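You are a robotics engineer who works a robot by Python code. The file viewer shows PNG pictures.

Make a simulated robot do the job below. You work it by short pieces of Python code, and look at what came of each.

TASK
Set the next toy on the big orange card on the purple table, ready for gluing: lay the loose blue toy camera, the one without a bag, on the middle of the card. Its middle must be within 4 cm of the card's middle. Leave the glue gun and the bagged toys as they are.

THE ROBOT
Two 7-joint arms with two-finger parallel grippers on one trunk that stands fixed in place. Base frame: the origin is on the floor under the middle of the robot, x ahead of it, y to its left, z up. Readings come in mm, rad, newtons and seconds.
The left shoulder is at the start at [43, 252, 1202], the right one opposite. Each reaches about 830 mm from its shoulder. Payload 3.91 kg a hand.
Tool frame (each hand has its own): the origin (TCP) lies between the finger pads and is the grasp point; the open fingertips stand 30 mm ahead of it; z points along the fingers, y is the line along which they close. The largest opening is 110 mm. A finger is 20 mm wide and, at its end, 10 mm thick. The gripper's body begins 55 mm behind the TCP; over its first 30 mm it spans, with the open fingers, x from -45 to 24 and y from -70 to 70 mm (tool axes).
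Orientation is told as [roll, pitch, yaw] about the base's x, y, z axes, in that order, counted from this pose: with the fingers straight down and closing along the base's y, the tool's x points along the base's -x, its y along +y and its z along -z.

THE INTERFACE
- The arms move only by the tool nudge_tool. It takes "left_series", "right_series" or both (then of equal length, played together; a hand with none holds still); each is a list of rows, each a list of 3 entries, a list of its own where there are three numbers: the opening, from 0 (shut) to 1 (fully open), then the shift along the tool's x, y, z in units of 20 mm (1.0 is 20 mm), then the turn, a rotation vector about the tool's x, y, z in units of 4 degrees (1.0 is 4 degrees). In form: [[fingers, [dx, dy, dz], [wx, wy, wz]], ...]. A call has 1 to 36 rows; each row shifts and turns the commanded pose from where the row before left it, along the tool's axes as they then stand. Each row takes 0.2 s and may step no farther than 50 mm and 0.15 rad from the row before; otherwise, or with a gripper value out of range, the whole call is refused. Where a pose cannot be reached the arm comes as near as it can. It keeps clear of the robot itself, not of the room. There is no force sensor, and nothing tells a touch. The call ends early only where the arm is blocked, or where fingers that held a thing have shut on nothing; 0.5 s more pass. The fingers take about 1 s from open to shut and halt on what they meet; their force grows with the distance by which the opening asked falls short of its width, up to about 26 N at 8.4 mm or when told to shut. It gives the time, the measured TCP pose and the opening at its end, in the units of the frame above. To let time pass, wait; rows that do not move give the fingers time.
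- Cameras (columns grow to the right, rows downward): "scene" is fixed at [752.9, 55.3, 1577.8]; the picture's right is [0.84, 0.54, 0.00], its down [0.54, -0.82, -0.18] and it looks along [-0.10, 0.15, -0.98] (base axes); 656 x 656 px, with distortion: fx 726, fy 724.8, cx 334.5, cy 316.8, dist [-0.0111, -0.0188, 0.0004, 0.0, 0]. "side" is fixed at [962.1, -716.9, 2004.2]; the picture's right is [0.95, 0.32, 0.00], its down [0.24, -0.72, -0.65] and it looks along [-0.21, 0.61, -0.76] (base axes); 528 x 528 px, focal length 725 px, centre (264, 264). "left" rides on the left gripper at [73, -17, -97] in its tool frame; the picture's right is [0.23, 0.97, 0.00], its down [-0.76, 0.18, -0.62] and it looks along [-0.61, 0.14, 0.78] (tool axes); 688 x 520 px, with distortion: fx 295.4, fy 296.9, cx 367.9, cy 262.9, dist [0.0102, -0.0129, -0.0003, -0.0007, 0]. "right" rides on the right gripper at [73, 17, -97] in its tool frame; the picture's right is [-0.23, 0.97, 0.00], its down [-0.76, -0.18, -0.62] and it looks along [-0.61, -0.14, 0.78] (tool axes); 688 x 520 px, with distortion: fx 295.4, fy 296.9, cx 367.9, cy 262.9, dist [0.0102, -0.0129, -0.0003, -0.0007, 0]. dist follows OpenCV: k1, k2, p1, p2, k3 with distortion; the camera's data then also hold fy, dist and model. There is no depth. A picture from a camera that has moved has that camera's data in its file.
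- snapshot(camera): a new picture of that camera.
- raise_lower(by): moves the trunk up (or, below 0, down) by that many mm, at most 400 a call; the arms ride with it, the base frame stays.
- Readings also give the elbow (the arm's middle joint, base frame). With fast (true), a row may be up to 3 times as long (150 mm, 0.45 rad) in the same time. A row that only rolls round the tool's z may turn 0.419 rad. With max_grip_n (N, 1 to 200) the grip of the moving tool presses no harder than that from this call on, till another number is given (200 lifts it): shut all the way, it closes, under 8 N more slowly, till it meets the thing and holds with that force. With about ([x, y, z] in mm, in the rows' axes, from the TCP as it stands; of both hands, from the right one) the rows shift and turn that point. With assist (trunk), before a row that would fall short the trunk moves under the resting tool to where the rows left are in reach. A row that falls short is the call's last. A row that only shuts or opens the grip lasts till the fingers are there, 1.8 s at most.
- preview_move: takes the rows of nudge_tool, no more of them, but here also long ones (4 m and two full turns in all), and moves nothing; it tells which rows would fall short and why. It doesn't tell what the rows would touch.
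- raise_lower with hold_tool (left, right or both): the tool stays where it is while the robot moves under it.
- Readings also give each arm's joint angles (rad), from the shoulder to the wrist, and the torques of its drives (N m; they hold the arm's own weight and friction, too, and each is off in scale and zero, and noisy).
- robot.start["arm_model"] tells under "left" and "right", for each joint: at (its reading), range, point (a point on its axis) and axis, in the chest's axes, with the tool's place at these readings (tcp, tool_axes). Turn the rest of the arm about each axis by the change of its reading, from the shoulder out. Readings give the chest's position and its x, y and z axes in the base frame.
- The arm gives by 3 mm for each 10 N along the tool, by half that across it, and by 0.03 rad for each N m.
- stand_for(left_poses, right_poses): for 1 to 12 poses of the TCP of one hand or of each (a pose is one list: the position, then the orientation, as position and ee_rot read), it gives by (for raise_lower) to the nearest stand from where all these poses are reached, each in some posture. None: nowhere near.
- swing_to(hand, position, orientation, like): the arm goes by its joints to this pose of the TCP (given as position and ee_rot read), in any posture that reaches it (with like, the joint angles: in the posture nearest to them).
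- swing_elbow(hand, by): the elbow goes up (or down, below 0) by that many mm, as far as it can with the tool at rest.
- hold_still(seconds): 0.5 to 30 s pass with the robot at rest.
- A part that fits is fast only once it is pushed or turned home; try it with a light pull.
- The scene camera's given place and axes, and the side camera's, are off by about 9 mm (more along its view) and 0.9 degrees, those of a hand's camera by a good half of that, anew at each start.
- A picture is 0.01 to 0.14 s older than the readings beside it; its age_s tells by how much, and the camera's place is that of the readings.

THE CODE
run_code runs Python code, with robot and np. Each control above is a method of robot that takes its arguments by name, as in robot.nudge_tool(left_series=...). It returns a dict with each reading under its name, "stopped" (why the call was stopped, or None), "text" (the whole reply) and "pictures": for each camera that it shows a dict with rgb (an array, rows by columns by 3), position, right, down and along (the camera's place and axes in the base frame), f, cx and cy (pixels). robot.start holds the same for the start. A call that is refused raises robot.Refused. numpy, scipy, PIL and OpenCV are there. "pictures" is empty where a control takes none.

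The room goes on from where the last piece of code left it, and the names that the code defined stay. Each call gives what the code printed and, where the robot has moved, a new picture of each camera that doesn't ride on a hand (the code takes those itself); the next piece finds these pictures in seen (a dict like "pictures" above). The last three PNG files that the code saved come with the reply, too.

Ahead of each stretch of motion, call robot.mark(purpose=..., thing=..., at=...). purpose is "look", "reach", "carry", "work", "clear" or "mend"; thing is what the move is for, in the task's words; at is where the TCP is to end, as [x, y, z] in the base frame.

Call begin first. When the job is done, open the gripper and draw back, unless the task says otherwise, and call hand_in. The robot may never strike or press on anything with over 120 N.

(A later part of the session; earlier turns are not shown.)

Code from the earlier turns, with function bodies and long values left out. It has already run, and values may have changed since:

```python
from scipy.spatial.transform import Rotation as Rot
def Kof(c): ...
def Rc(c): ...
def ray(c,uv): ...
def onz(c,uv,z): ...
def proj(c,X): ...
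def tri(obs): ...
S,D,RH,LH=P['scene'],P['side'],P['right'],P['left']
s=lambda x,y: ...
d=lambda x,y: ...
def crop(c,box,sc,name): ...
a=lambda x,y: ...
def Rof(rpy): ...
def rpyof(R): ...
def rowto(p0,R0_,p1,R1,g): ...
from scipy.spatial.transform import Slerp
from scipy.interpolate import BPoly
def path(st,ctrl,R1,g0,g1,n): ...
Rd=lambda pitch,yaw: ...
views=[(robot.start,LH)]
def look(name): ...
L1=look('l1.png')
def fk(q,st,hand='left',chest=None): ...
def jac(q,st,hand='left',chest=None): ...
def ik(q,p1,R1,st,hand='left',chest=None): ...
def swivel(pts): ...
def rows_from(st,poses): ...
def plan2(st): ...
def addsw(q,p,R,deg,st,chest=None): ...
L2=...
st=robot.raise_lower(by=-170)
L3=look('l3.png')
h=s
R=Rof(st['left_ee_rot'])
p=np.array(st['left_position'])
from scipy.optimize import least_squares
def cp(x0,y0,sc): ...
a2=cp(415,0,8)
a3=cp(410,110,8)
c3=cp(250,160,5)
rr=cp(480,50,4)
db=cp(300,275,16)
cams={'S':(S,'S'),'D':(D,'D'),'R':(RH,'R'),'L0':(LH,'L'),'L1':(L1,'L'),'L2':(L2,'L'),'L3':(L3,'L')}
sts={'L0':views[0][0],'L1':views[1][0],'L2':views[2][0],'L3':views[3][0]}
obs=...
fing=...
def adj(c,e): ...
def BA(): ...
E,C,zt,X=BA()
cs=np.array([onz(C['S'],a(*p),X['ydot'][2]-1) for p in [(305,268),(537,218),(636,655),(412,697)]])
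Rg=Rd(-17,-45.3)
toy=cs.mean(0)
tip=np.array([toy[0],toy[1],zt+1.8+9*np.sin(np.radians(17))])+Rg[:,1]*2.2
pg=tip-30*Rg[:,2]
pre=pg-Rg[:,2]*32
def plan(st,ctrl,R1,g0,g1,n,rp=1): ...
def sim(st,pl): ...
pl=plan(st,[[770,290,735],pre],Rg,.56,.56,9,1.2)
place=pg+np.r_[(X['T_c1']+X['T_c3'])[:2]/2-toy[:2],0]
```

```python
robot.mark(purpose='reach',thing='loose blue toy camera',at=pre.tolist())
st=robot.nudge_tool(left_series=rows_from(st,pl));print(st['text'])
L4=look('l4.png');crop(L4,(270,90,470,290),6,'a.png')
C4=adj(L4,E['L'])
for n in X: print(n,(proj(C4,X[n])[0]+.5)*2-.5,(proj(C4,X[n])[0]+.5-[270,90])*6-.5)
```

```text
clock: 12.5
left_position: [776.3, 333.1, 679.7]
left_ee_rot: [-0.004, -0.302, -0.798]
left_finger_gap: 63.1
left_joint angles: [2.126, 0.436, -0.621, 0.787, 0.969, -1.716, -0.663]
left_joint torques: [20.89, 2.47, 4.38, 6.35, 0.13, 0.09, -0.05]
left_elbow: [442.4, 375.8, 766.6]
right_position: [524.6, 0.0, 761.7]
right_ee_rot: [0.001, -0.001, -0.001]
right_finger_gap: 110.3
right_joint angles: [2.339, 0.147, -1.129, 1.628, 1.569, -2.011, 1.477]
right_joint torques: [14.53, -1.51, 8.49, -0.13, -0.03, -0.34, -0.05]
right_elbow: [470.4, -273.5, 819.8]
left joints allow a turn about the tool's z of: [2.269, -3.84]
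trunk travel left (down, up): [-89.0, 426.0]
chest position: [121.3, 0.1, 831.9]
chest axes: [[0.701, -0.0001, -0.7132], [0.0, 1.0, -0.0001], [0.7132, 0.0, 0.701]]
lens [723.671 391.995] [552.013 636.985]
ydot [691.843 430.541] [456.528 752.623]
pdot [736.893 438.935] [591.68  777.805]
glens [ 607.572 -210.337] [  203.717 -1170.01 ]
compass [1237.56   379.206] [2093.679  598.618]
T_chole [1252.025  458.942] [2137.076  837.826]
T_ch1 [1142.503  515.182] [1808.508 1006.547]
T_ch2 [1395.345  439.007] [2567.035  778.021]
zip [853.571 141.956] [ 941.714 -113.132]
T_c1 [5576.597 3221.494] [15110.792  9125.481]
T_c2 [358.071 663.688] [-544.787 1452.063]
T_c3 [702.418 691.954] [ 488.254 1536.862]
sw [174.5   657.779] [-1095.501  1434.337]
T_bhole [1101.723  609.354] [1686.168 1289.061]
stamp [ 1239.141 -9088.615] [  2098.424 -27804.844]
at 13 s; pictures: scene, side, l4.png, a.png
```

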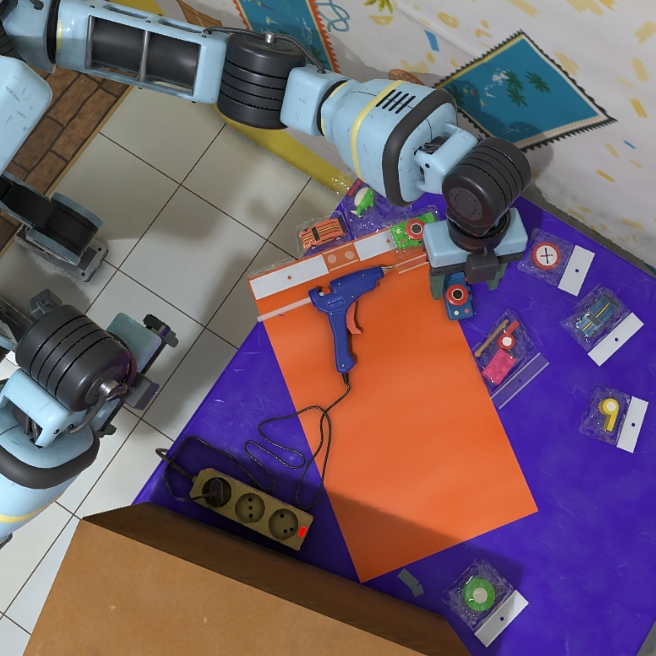

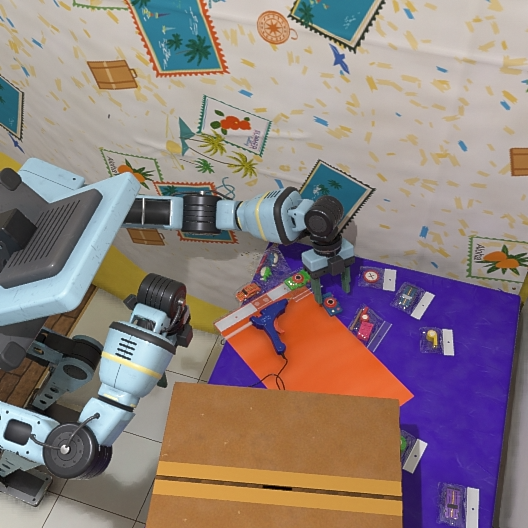

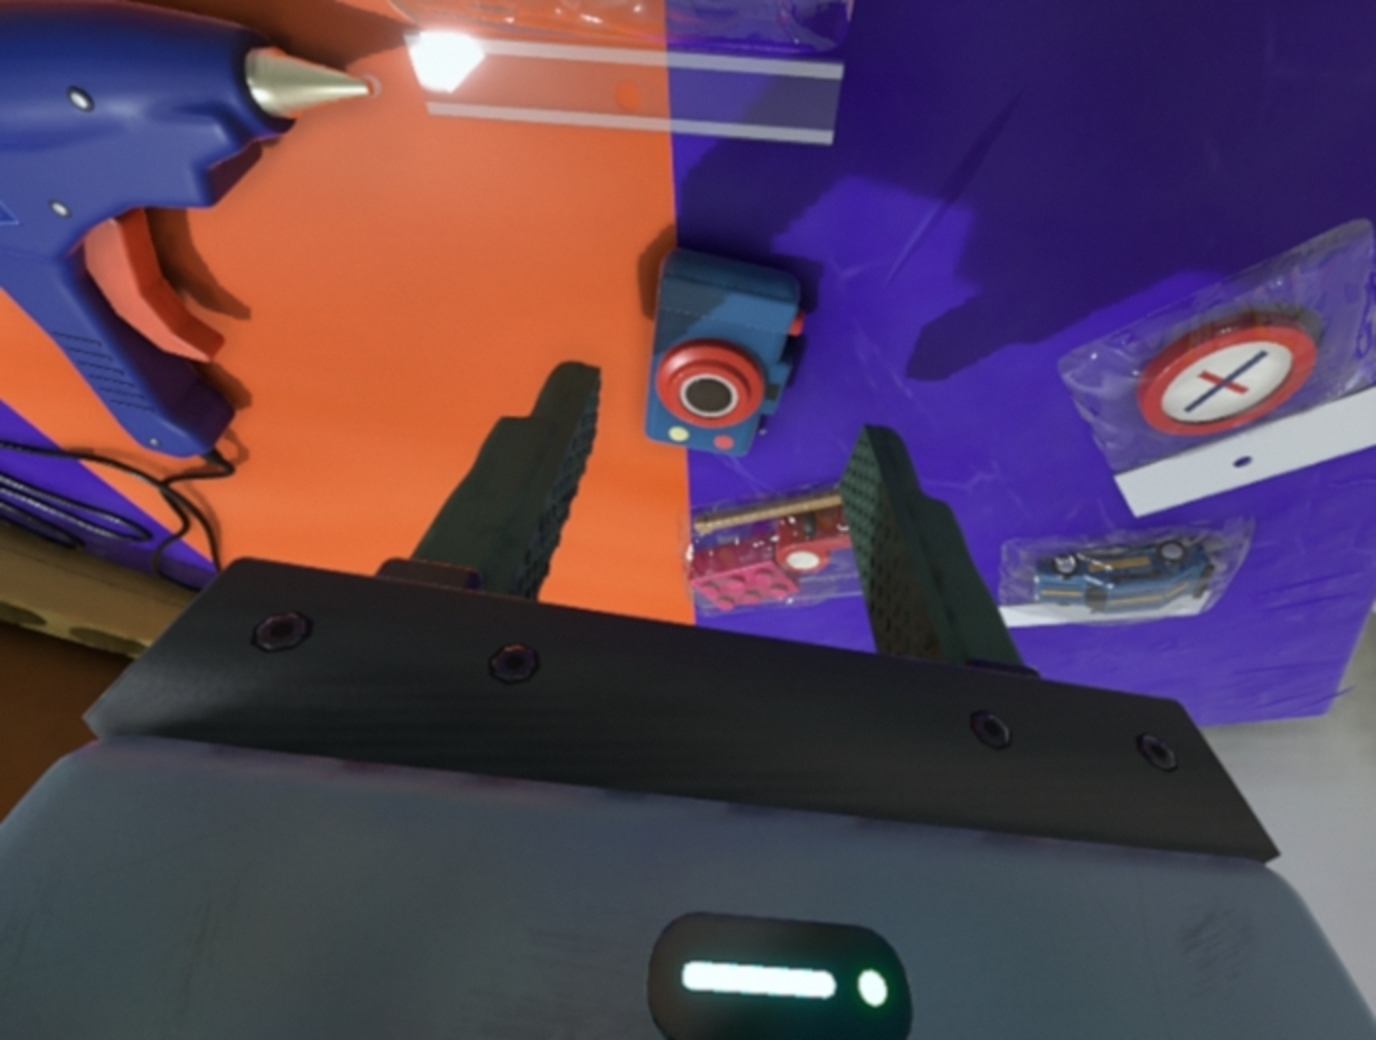

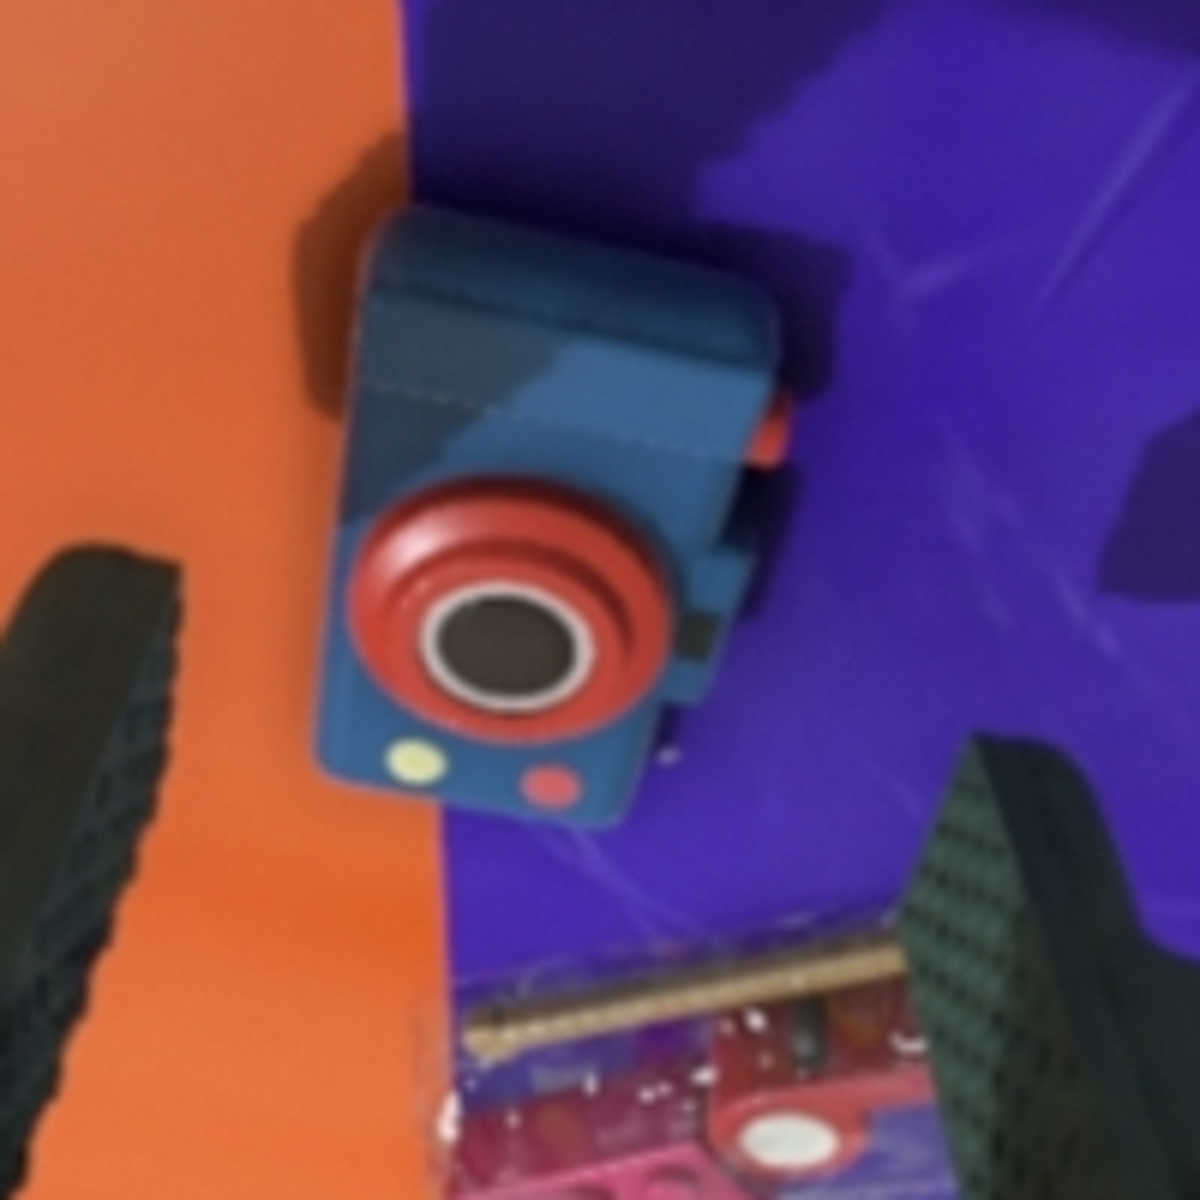

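```python
a4=cp(270,90,6)
cams['L4']=(L4,'L');sts['L4']=st
for n,uv in {'lens':a4(508,645),'ydot':a4(416,761),'pdot':a4(551,786),'compass':h(1225,382),'T_chole':h(1242,461),'T_ch1':h(1135,517),'zip':h(832,143)}.items(): obs[n]['L4']=uv
for k in sts:
    t=sts[k];c=cams[k][0];R=Rof(t['left_ee_rot']);print(k,R.T@(c['position']-t['left_position']),R.T@c['along'],R.T@c['right'])
def BA(ps=1.0,rs=.1):
    names=list(obs);G=['S','D','R','L'];Ls=[k for k in cams if k[0]=='L']
    X0=np.array([tri([(cams[k][0],uv) for k,uv in obs[n].items()])[0] for n in names])
    def un(x):
        E=dict(zip(G,x[:24].reshape(4,6)));N=dict(zip(Ls,x[27:27+6*len(Ls)].reshape(-1,6)))
        C={k:adj(c,E[g]+N.get(k,0)) for k,(c,g) in cams.items()}
        return E,N,C,x[24],x[25],x[26],dict(zip(names,x[27+6*len(Ls):].reshape(-1,3)))
    ct=dict(L4);Rs=[Rof(sts[k]['left_ee_rot']).T for k in Ls]
    ct['position']=np.array([73,-17,-97.])
    ct['right'],ct['down'],ct['along']=Rot.from_matrix([Rc(cams[k][0])@r.T for k,r in zip(Ls,Rs)]).mean().as_matrix()
    def res(x):
        E,N,C,zt,w,tz,X=un(x);r=[]
        for g in G: r+=list(E[g]/(np.array([5,5,9,.55,.55,.55]) if g in'SD' else np.array([3,3,4.5,.35,.35,.35])))
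        for k in Ls: r+=list(N[k]/[ps,ps,ps,rs,rs,rs])
        r+=[(w-9.5)/1,(tz-30)/.7]
        for n in names:
            for k,uv in obs[n].items(): r+=list((proj(C[k],X[n])[0]-uv)/.4)
            if n[:2]=='T_': r.append((X[n][2]-zt)/.7)
        for k,sx,sy,uv in fing:
            r+=list((proj(adj(ct,E['L']),[sx*w,sy*sts[k]['left_finger_gap']/2,tz])[0]-uv)/1.2)
        return np.array(r)
    o=least_squares(res,np.r_[np.zeros(24),614,9.5,30,np.zeros(6*len(Ls)),X0.ravel()],loss='soft_l1')
    E,N,C,zt,w,tz,X=un(o.x);sd=np.sqrt(np.diag(np.linalg.inv(o.jac.T@o.jac)))
    print('rms',np.sqrt(np.mean(o.fun**2)),'max',abs(o.fun).max(),'zt',zt,sd[24],w,tz);print(E,N)
    for n in names: print(n,X[n])
    return E,C,zt,X,adj(ct,E['L'])
E,C,zt,X,CT=BA()
cs=np.array([onz(C['S'],a(*p),X['ydot'][2]-1) for p in [(305,268),(537,218),(636,655),(412,697)]]);print(cs,cs.mean(0))
print('mid',(X['T_c1']+X['T_c3'])/2)
Rt=Rc(C['L4']).T@Rc(CT);pt=C['L4']['position']-Rt@CT['position'];print('tcp by fit',pt,rpyof(Rt),st['left_position'])
zb=X['ydot'][2]-1
for uv in [(338,560),(315,760),(620,822),(722,540),(755,552),(705,698)]: print(uv,Rt.T@(onz(C['L4'],a4(*uv),zb)-pt))
```

```text
L0 [ 72.882 -17.775 -98.118] [-0.606  0.141  0.783] [0.228 0.974 0.001]
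L1 [ 73.883 -18.059 -97.304] [-0.608  0.142  0.781] [0.228 0.974 0.001]
L2 [ 71.947 -16.975 -96.709] [-0.607  0.14   0.782] [0.225 0.974 0.001]
L3 [ 72.013 -19.004 -97.658] [-0.608  0.14   0.782] [0.227 0.974 0.002]
L4 [ 73.082 -19.1   -97.162] [-0.606  0.143  0.782] [ 0.228  0.974 -0.001]
rms 0.5102152876146386 max 2.151549338946008 zt 618.0715495002319 1.5846774687999674 8.73950447521374 29.798983293487726
{'S': array([ 1.159,  5.787,  5.29 , -0.127, -0.336,  0.31 ]), 'D': array([-0.049, -0.441,  1.04 ,  0.071, -0.151, -0.738]), 'R': array([-0.011,  2.491, -2.564,  0.104, -0.064,  0.01 ]), 'L': array([ 2.676,  2.563,  0.817,  0.359,  0.211, -0.072])} {'L0': array([-0.806, -0.026,  0.072,  0.002,  0.062,  0.075]), 'L1': array([ 0.054,  0.43 ,  0.316,  0.05 ,  0.01 , -0.177]), 'L2': array([ 0.032, -0.339, -0.795, -0.091, -0.033,  0.051]), 'L3': array([-0.158, -0.099, -1.306,  0.038, -0.017,  0.014]), 'L4': array([ 2.152, -0.116,  0.284, -0.009, -0.002, -0.033])}
lens [782.98  318.992 634.001]
ydot [795.013 298.222 628.592]
pdot [804.885 308.173 628.505]
glens [689.589 365.002 636.946]
compass [856.622 435.399 622.122]
T_chole [902.39  441.369 617.63 ]
T_ch1 [919.313 409.972 618.465]
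T_ch2 [910.55  477.036 618.174]
zip [750.552 371.358 619.504]
T_c1 [537.49  185.195 618.172]
T_c2 [876.559 -58.093 618.072]
T_c3 [1017.425  138.83   617.882]
sw [779.873 -43.393 652.565]
T_bhole [993.294 387.768 618.083]
stamp [467.882 541.24  499.437]
[[751.462 329.029 627.592]
 [773.864 352.062 627.592]
 [815.981 308.19  627.592]
 [794.085 286.995 627.592]] [783.848 319.069 627.592]
mid [777.457 162.012 618.027]
tcp by fit [776.084 333.626 679.348] [-0.002 -0.301 -0.798] [776.3, 333.1, 679.7]
(338, 560) [  0.383 -21.371  54.114]
(315, 760) [-25.372 -21.127  62.103]
(620, 822) [-25.465  11.2    62.058]
(722, 540) [11.457 11.385 50.604]
(755, 552) [10.995 14.541 50.74 ]
(705, 698) [-6.486 15.017 56.162]
at 13 s; pictures: none, as the robot has not moved
```

```python
R=Rof(st['left_ee_rot']);dl=np.array([0.5,-3.1,29.8]);pg=np.array(st['left_position'])+R@dl
robot.mark(purpose='reach',thing='loose blue toy camera',at=pg.tolist())
st=robot.nudge_tool(left_series=[[g,(dl*f/20).tolist(),[0,0,0]] for f,g in zip([.25,.35,.27,.13],[.53,.49,.46,.46])]);print(st['text'])
L5=look('l5.png');crop(L5,(270,90,470,290),6,'a.png')
```

```text
clock: 13.6
left_position: [778.6, 324.7, 652.4]
left_ee_rot: [-0.003, -0.293, -0.797]
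left_finger_gap: 50.9
left_joint angles: [2.093, 0.414, -0.628, 0.763, 0.953, -1.667, -0.672]
left_joint torques: [19.8, 1.33, 3.23, 5.17, 0.19, -0.01, -0.13]
left_elbow: [443.9, 371.3, 756.8]
right_position: [524.3, -0.2, 761.9]
right_ee_rot: [0.001, -0.003, -0.001]
right_finger_gap: 110.3
right_joint angles: [2.339, 0.147, -1.129, 1.628, 1.569, -2.011, 1.477]
right_joint torques: [14.67, -1.66, 8.47, -0.32, -0.07, -0.35, -0.07]
right_elbow: [470.4, -273.5, 819.8]
left joints allow a turn about the tool's z of: [2.269, -3.84]
trunk travel left (down, up): [-89.0, 426.0]
chest position: [120.9, 0.0, 832.0]
chest axes: [[0.7013, 0.0001, -0.7128], [0.0, 1.0, 0.0001], [0.7128, -0.0001, 0.7013]]
at 14 s; pictures: scene, side, l5.png, a.png
```

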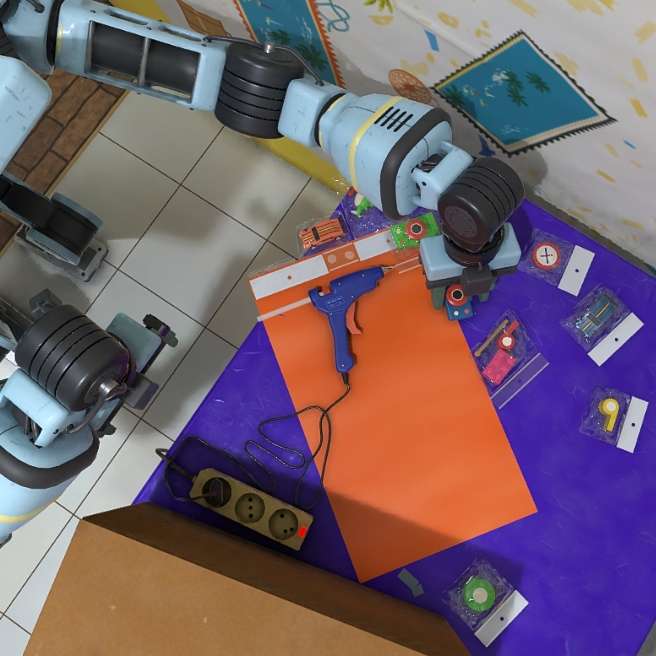

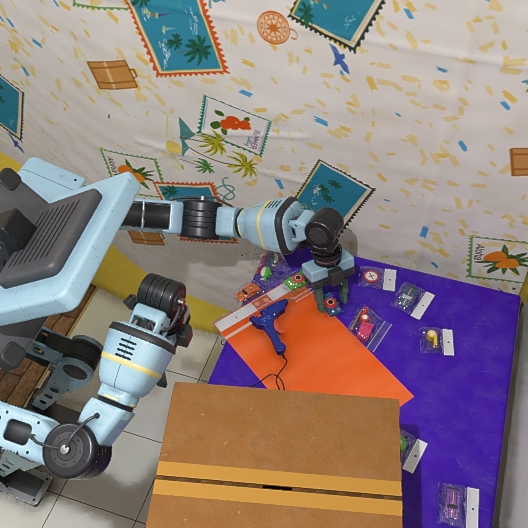

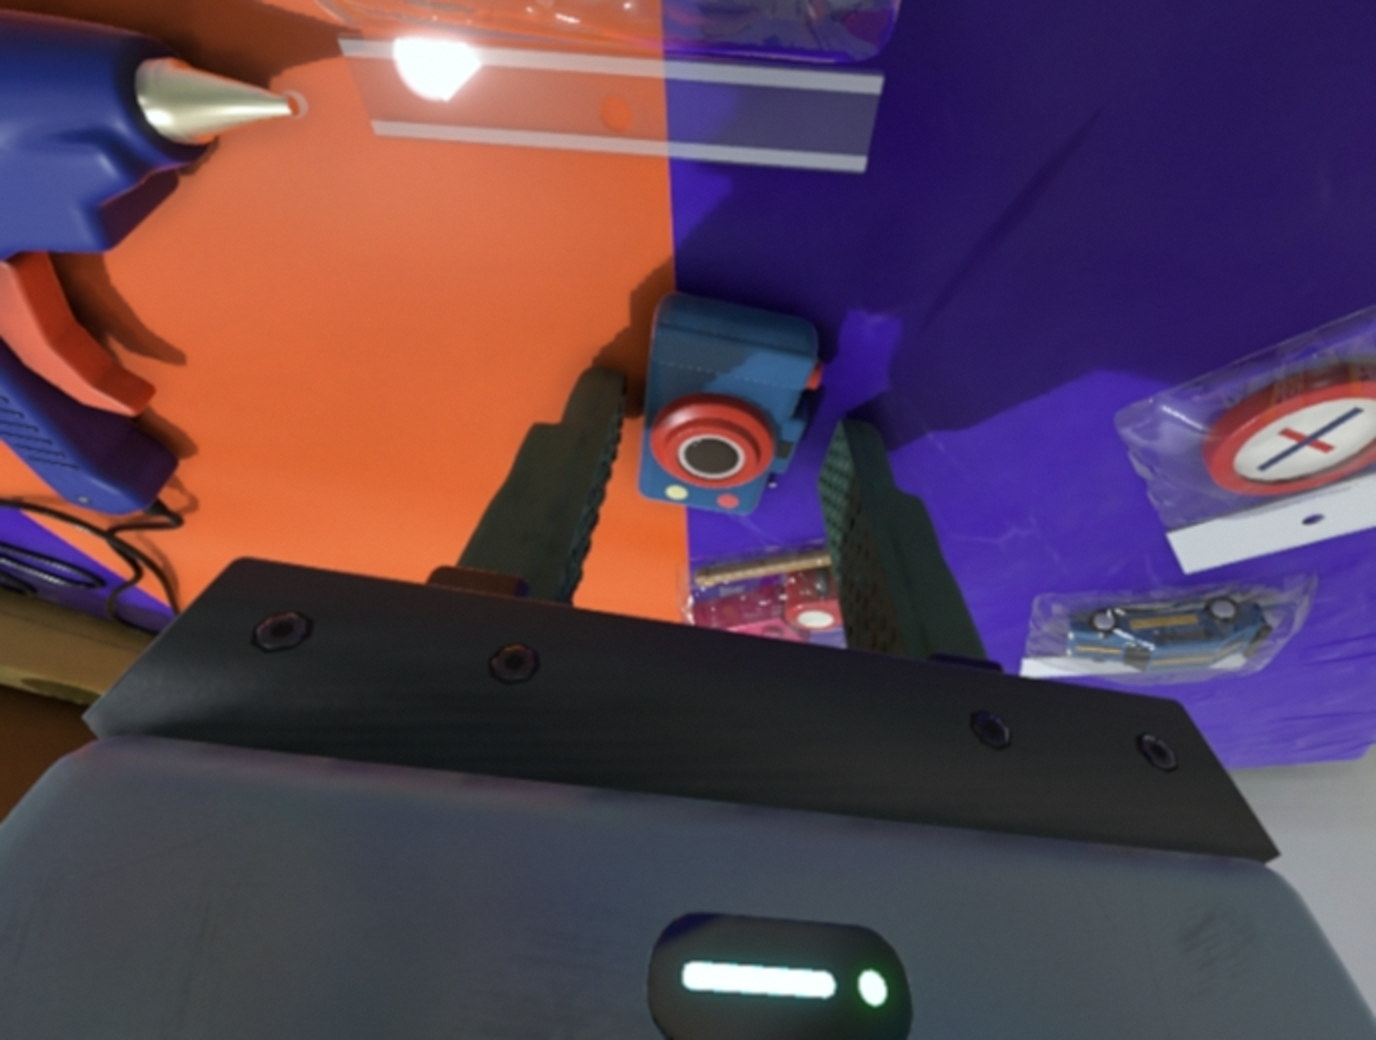

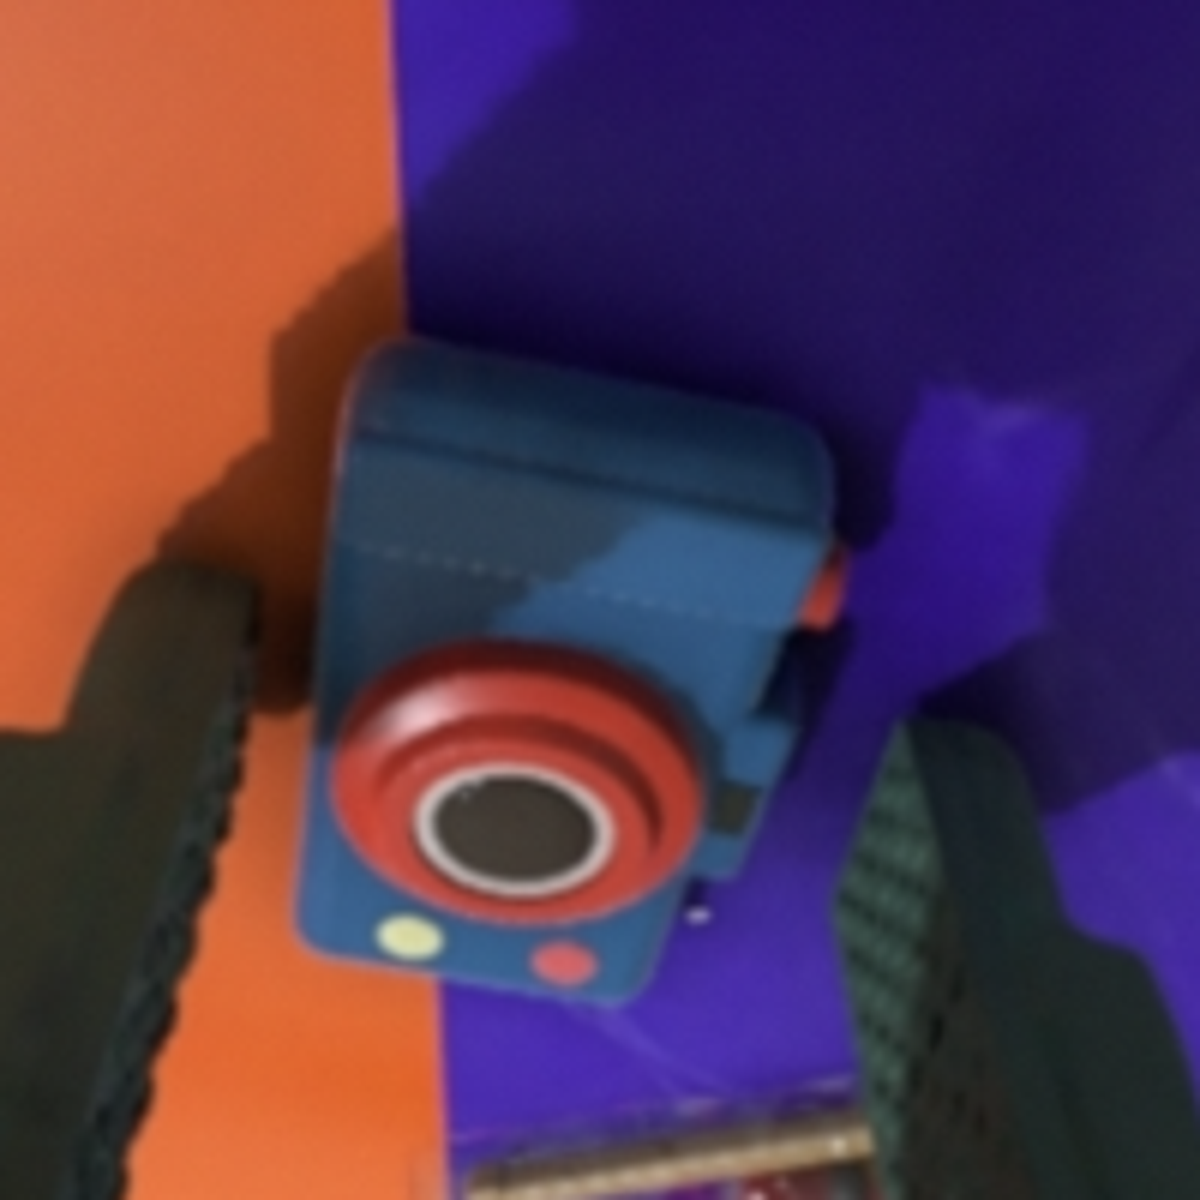

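```python
robot.mark(purpose='reach',thing='loose blue toy camera',at=(pg+[0,0,1.2]).tolist())
st=robot.nudge_tool(left_series=[[.4,[0,0,-1.3/20],[0,0,0]],[0,[0,0,0],[0,0,0]]],max_grip_n=16);print(st['text'])
L6=look('l6.png');crop(L6,(270,90,470,290),6,'a.png');stg=st
```

```text
clock: 14.8
left_position: [778.1, 324.3, 652.4]
left_ee_rot: [-0.003, -0.292, -0.796]
left_finger_gap: 37.1
left_joint angles: [2.093, 0.414, -0.627, 0.763, 0.955, -1.67, -0.67]
left_joint torques: [19.6, 2.24, 3.79, 5.54, 0.13, 0.08, -0.11]
left_elbow: [443.9, 371.3, 756.8]
right_position: [524.6, -0.1, 761.7]
right_ee_rot: [0.001, -0.001, -0.001]
right_finger_gap: 110.3
right_joint angles: [2.339, 0.147, -1.129, 1.628, 1.569, -2.011, 1.477]
right_joint torques: [14.92, -1.83, 8.3, -0.19, -0.04, -0.32, -0.04]
right_elbow: [470.4, -273.5, 819.8]
left joints allow a turn about the tool's z of: [2.269, -3.84]
trunk travel left (down, up): [-89.0, 426.0]
chest position: [121.2, 0.1, 831.9]
chest axes: [[0.7011, 0.0, -0.7131], [0.0, 1.0, 0.0001], [0.7131, 0.0, 0.7011]]
at 15 s; pictures: scene, side, l6.png, a.png
```

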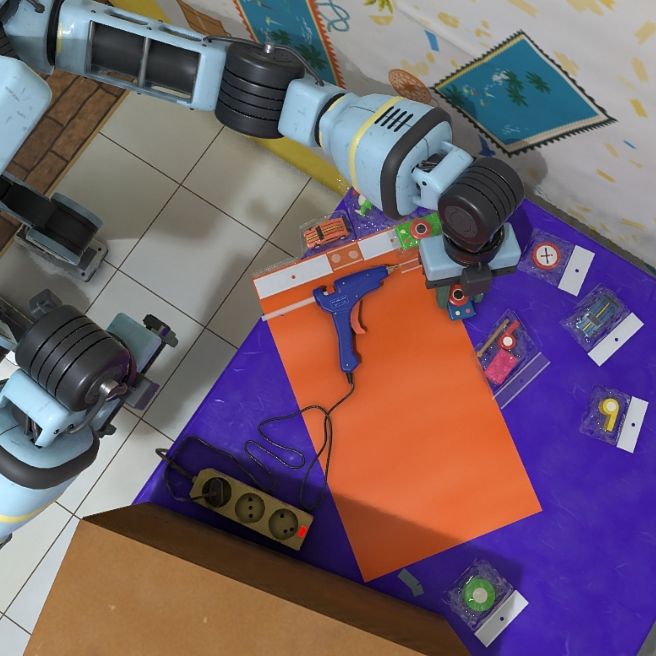

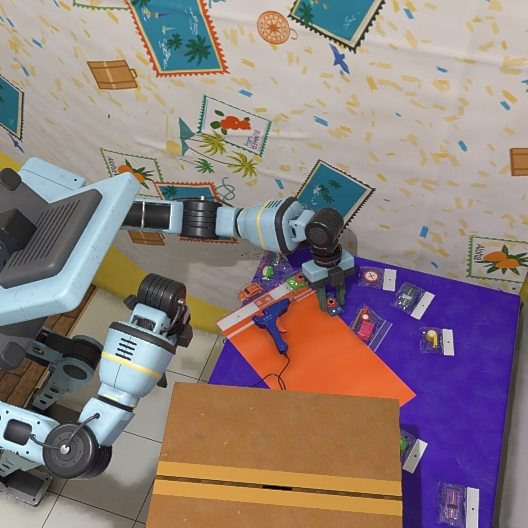

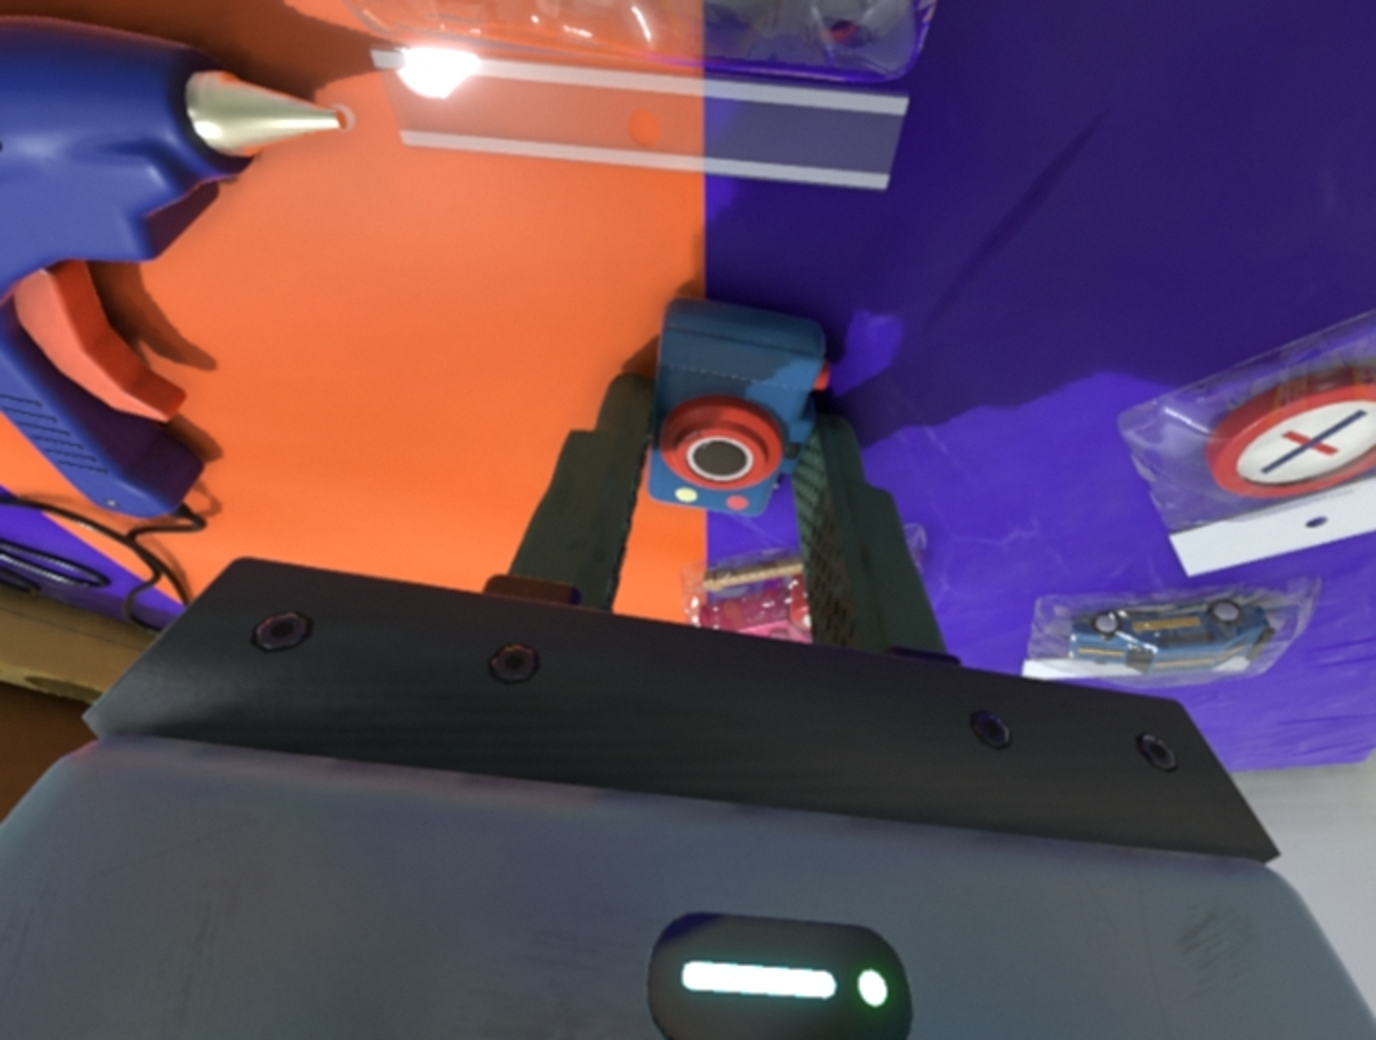

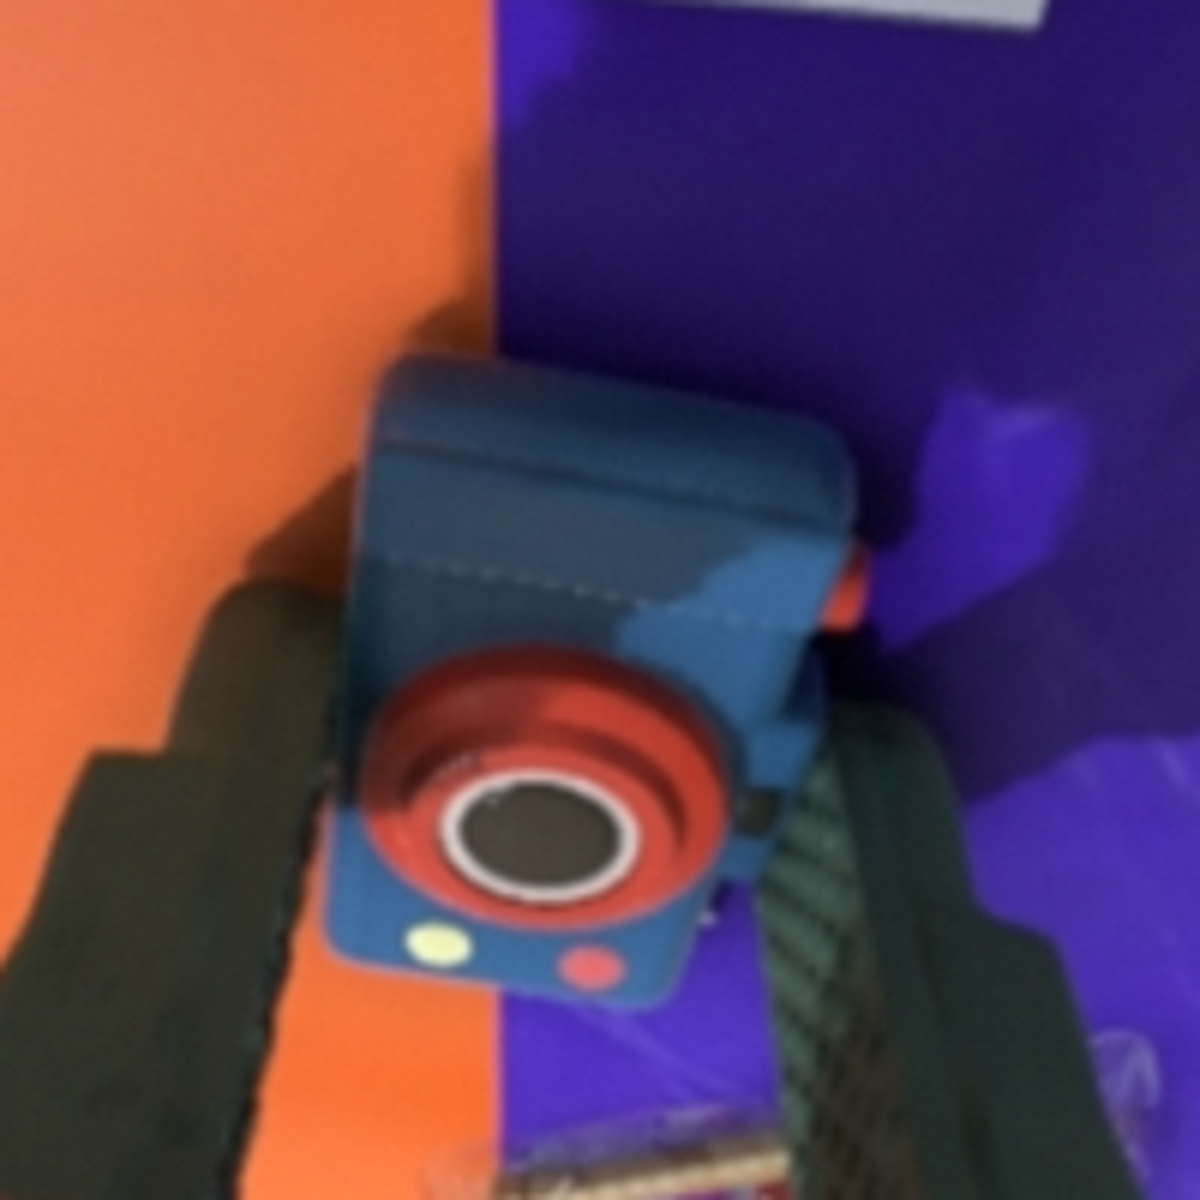

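```python
mid=(onz(C['S'],(253.3,278.5),zt)+onz(C['S'],(542,509.7),zt))/2
tc=onz(C['S'],(457.8,295.5),zt+9.5)
p=np.array(st['left_position']);place=p+np.r_[(mid-tc)[:2],2.3];print(mid,tc,place)
R=Rof(st['left_ee_rot'])
pl=plan(st,[p+[0,0,70],place+[0,0,70],place],R,0,0,14)
rows=rows_from(st,pl);pv=robot.preview_move(left_series=rows)['text'];print(pv)
if pv.startswith('every'):
    robot.mark(purpose='carry',thing='loose blue toy camera',at=place.tolist())
    st=robot.nudge_tool(left_series=rows);print(st['text'])
    L7=look('l7.png');crop(L7,(270,90,470,290),6,'a.png')
```

```text
[782.053 166.445 618.072] [785.074 319.676 627.572] [775.08  171.069 654.7  ]
every row is in reach
clock: 18.5
left_position: [775.2, 171.4, 654.7]
left_ee_rot: [-0.003, -0.292, -0.796]
left_finger_gap: 37.4
left_joint angles: [2.066, 0.199, -0.66, 0.885, 0.873, -1.686, -0.391]
left_joint torques: [22.09, 0.28, 4.17, 5.86, 0.12, 0.18, -0.12]
left_elbow: [456.8, 303.2, 744.4]
right_position: [524.6, -0.1, 761.6]
right_ee_rot: [0.001, -0.001, -0.001]
right_finger_gap: 110.3
right_joint angles: [2.339, 0.147, -1.129, 1.628, 1.569, -2.011, 1.477]
right_joint torques: [14.6, -1.77, 8.66, -0.18, -0.02, -0.35, -0.07]
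right_elbow: [468.2, -273.6, 820.5]
left joints allow a turn about the tool's z of: [2.618, -3.84]
trunk travel left (down, up): [-89.0, 426.0]
chest position: [121.3, 0.1, 831.9]
chest axes: [[0.701, 0.0, -0.7132], [0.0, 1.0, 0.0], [0.7132, 0.0, 0.701]]
at 19 s; pictures: scene, side, l7.png, a.png
```

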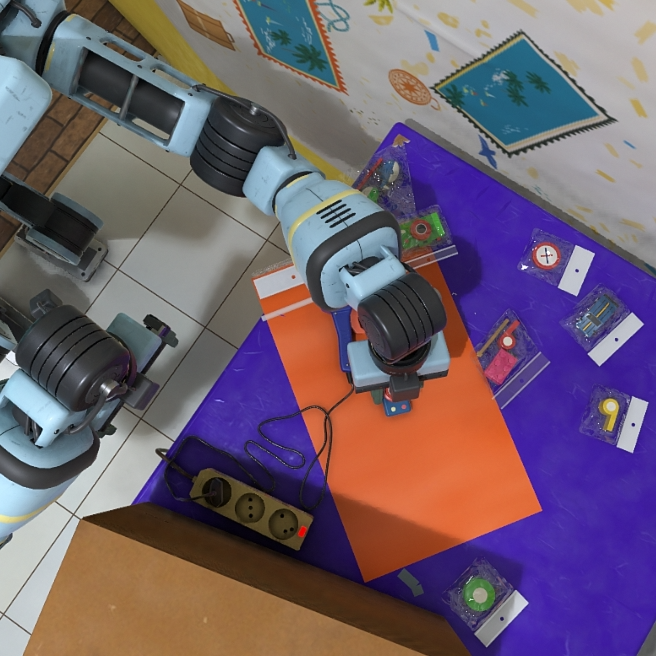

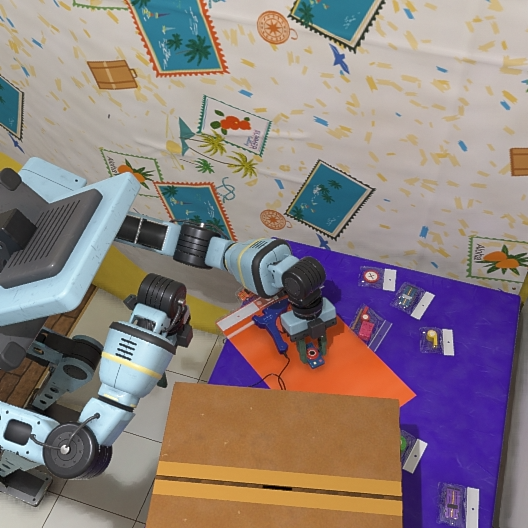

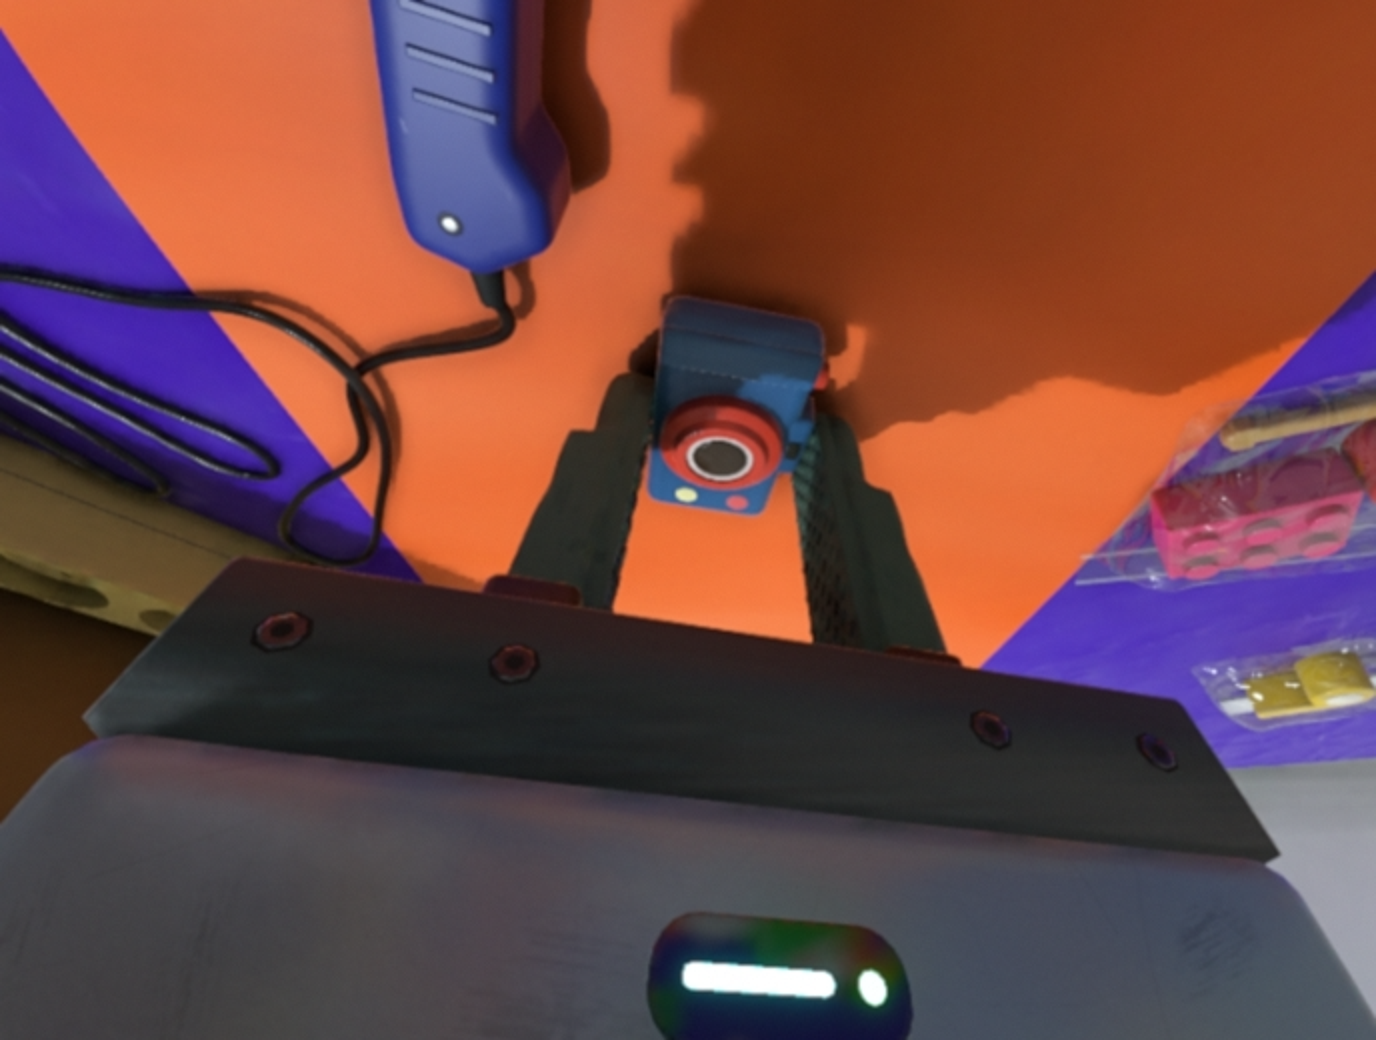

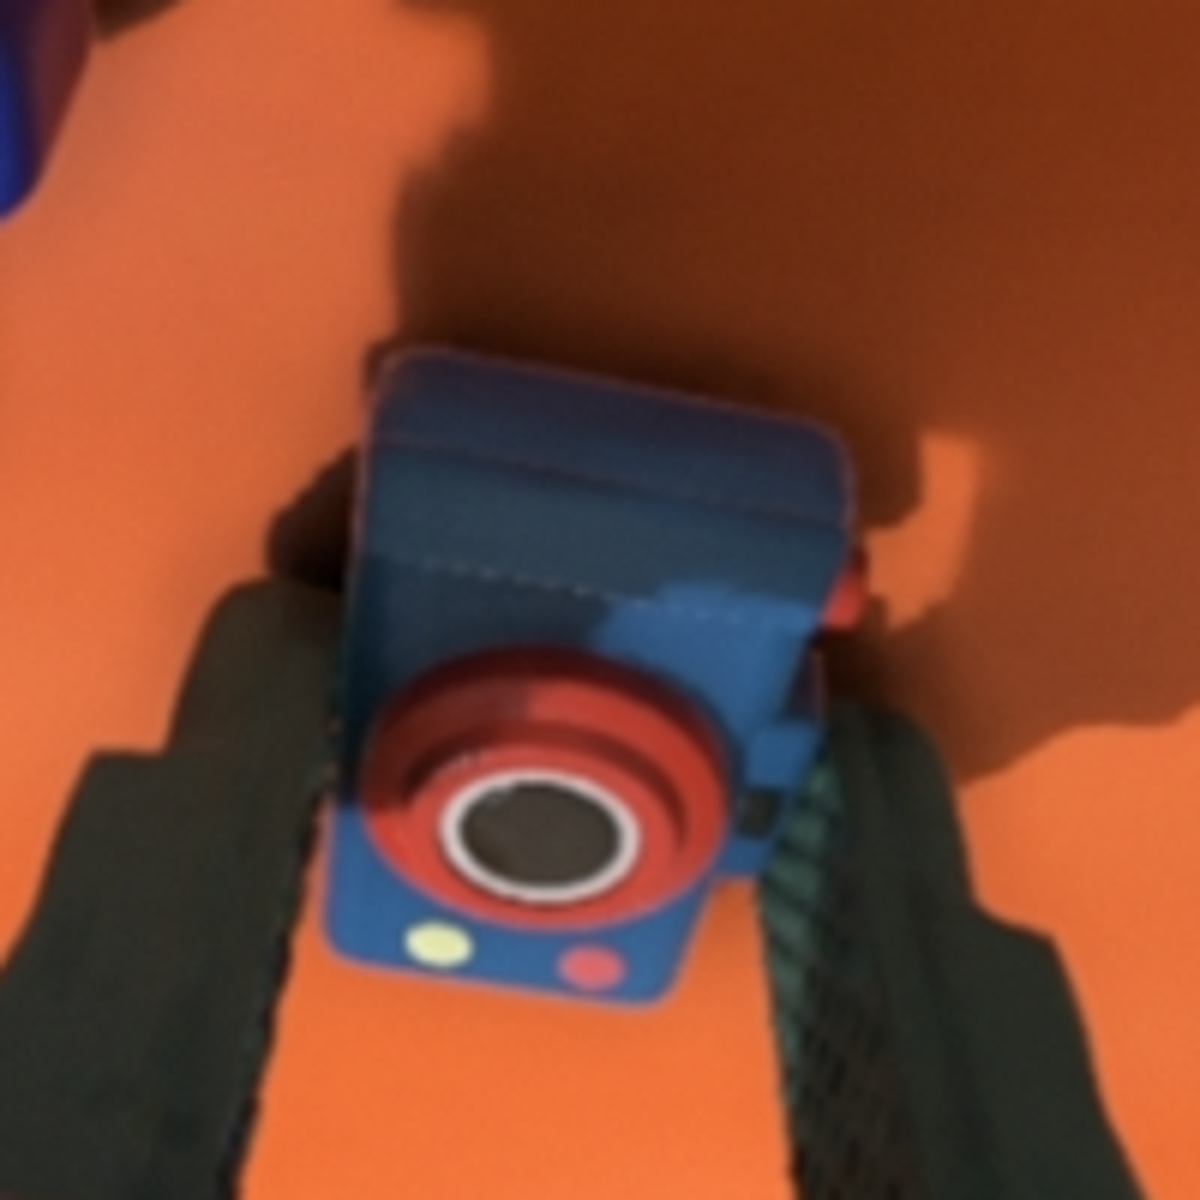

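```python
p=np.array(st['left_position']);end=np.array([750,200,765.])
pl=plan(st,[p+[-5,5,60],end],Rd(-24,-45),.5,.62,8,2);sim(st,pl)
rows=[[.5,[0,0,0],[0,0,0]]]+rows_from(st,pl);pv=robot.preview_move(left_series=rows)['text'];print(pv)
if pv.startswith('every'):
    robot.mark(purpose='clear',thing='loose blue toy camera',at=end.tolist())
    st=robot.nudge_tool(left_series=rows);print(st['text'])
    L8=look('l8.png')
    S9=robot.snapshot(camera='scene')['pictures']['scene'];crop(S9,(0,0,656,656),2,'a.png')
```

```text
0 [(300, -1.69), (302, -1.72), (306, -1.75), (312, -1.78), (321, -1.81), (329, -1.82), (335, -1.84), (338, -1.84)] [453.937 338.064 765.276] [ 2.123  0.308 -0.548  1.129  0.958 -1.839 -0.298]
4 [(306, -1.67), (314, -1.67), (323, -1.67), (336, -1.66), (351, -1.65), (367, -1.62), (381, -1.59), (384, -1.59)] [442.272 384.11  818.362] [ 2.319  0.485 -1.05   1.129  1.387 -1.588 -0.191]
8 [(312, -1.64), (323, -1.61), (337, -1.58), (345, -1.6), (364, -1.55), (375, -1.55), (385, -1.55), (388, -1.55)] [440.297 388.26  827.425] [ 2.355  0.501 -1.127  1.129  1.446 -1.549 -0.185]
[341, 344, 350, 360, 372, 385, 395, 399]
every row is in reach
clock: 21.2
left_position: [750.2, 201.1, 764.6]
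left_ee_rot: [0.0, -0.424, -0.787]
left_finger_gap: 67.5
left_joint angles: [2.124, 0.325, -0.567, 1.14, 0.983, -1.826, -0.291]
left_joint torques: [20.15, 1.1, 4.96, 5.13, 0.19, 0.29, 0.01]
left_elbow: [453.1, 341.4, 763.2]
right_position: [524.6, -0.2, 761.6]
right_ee_rot: [0.001, -0.001, -0.001]
right_finger_gap: 110.3
right_joint angles: [2.337, 0.148, -1.129, 1.628, 1.567, -2.009, 1.477]
right_joint torques: [14.89, -1.58, 8.3, -0.19, -0.05, -0.32, -0.02]
right_elbow: [469.4, -273.4, 823.1]
left joints allow a turn about the tool's z of: [2.793, -3.491]
trunk travel left (down, up): [-89.0, 426.0]
chest position: [121.2, 0.0, 832.1]
chest axes: [[0.7012, 0.0, -0.713], [0.0, 1.0, 0.0001], [0.713, -0.0001, 0.7012]]
at 21 s; pictures: scene, side, l8.png, a.png
```

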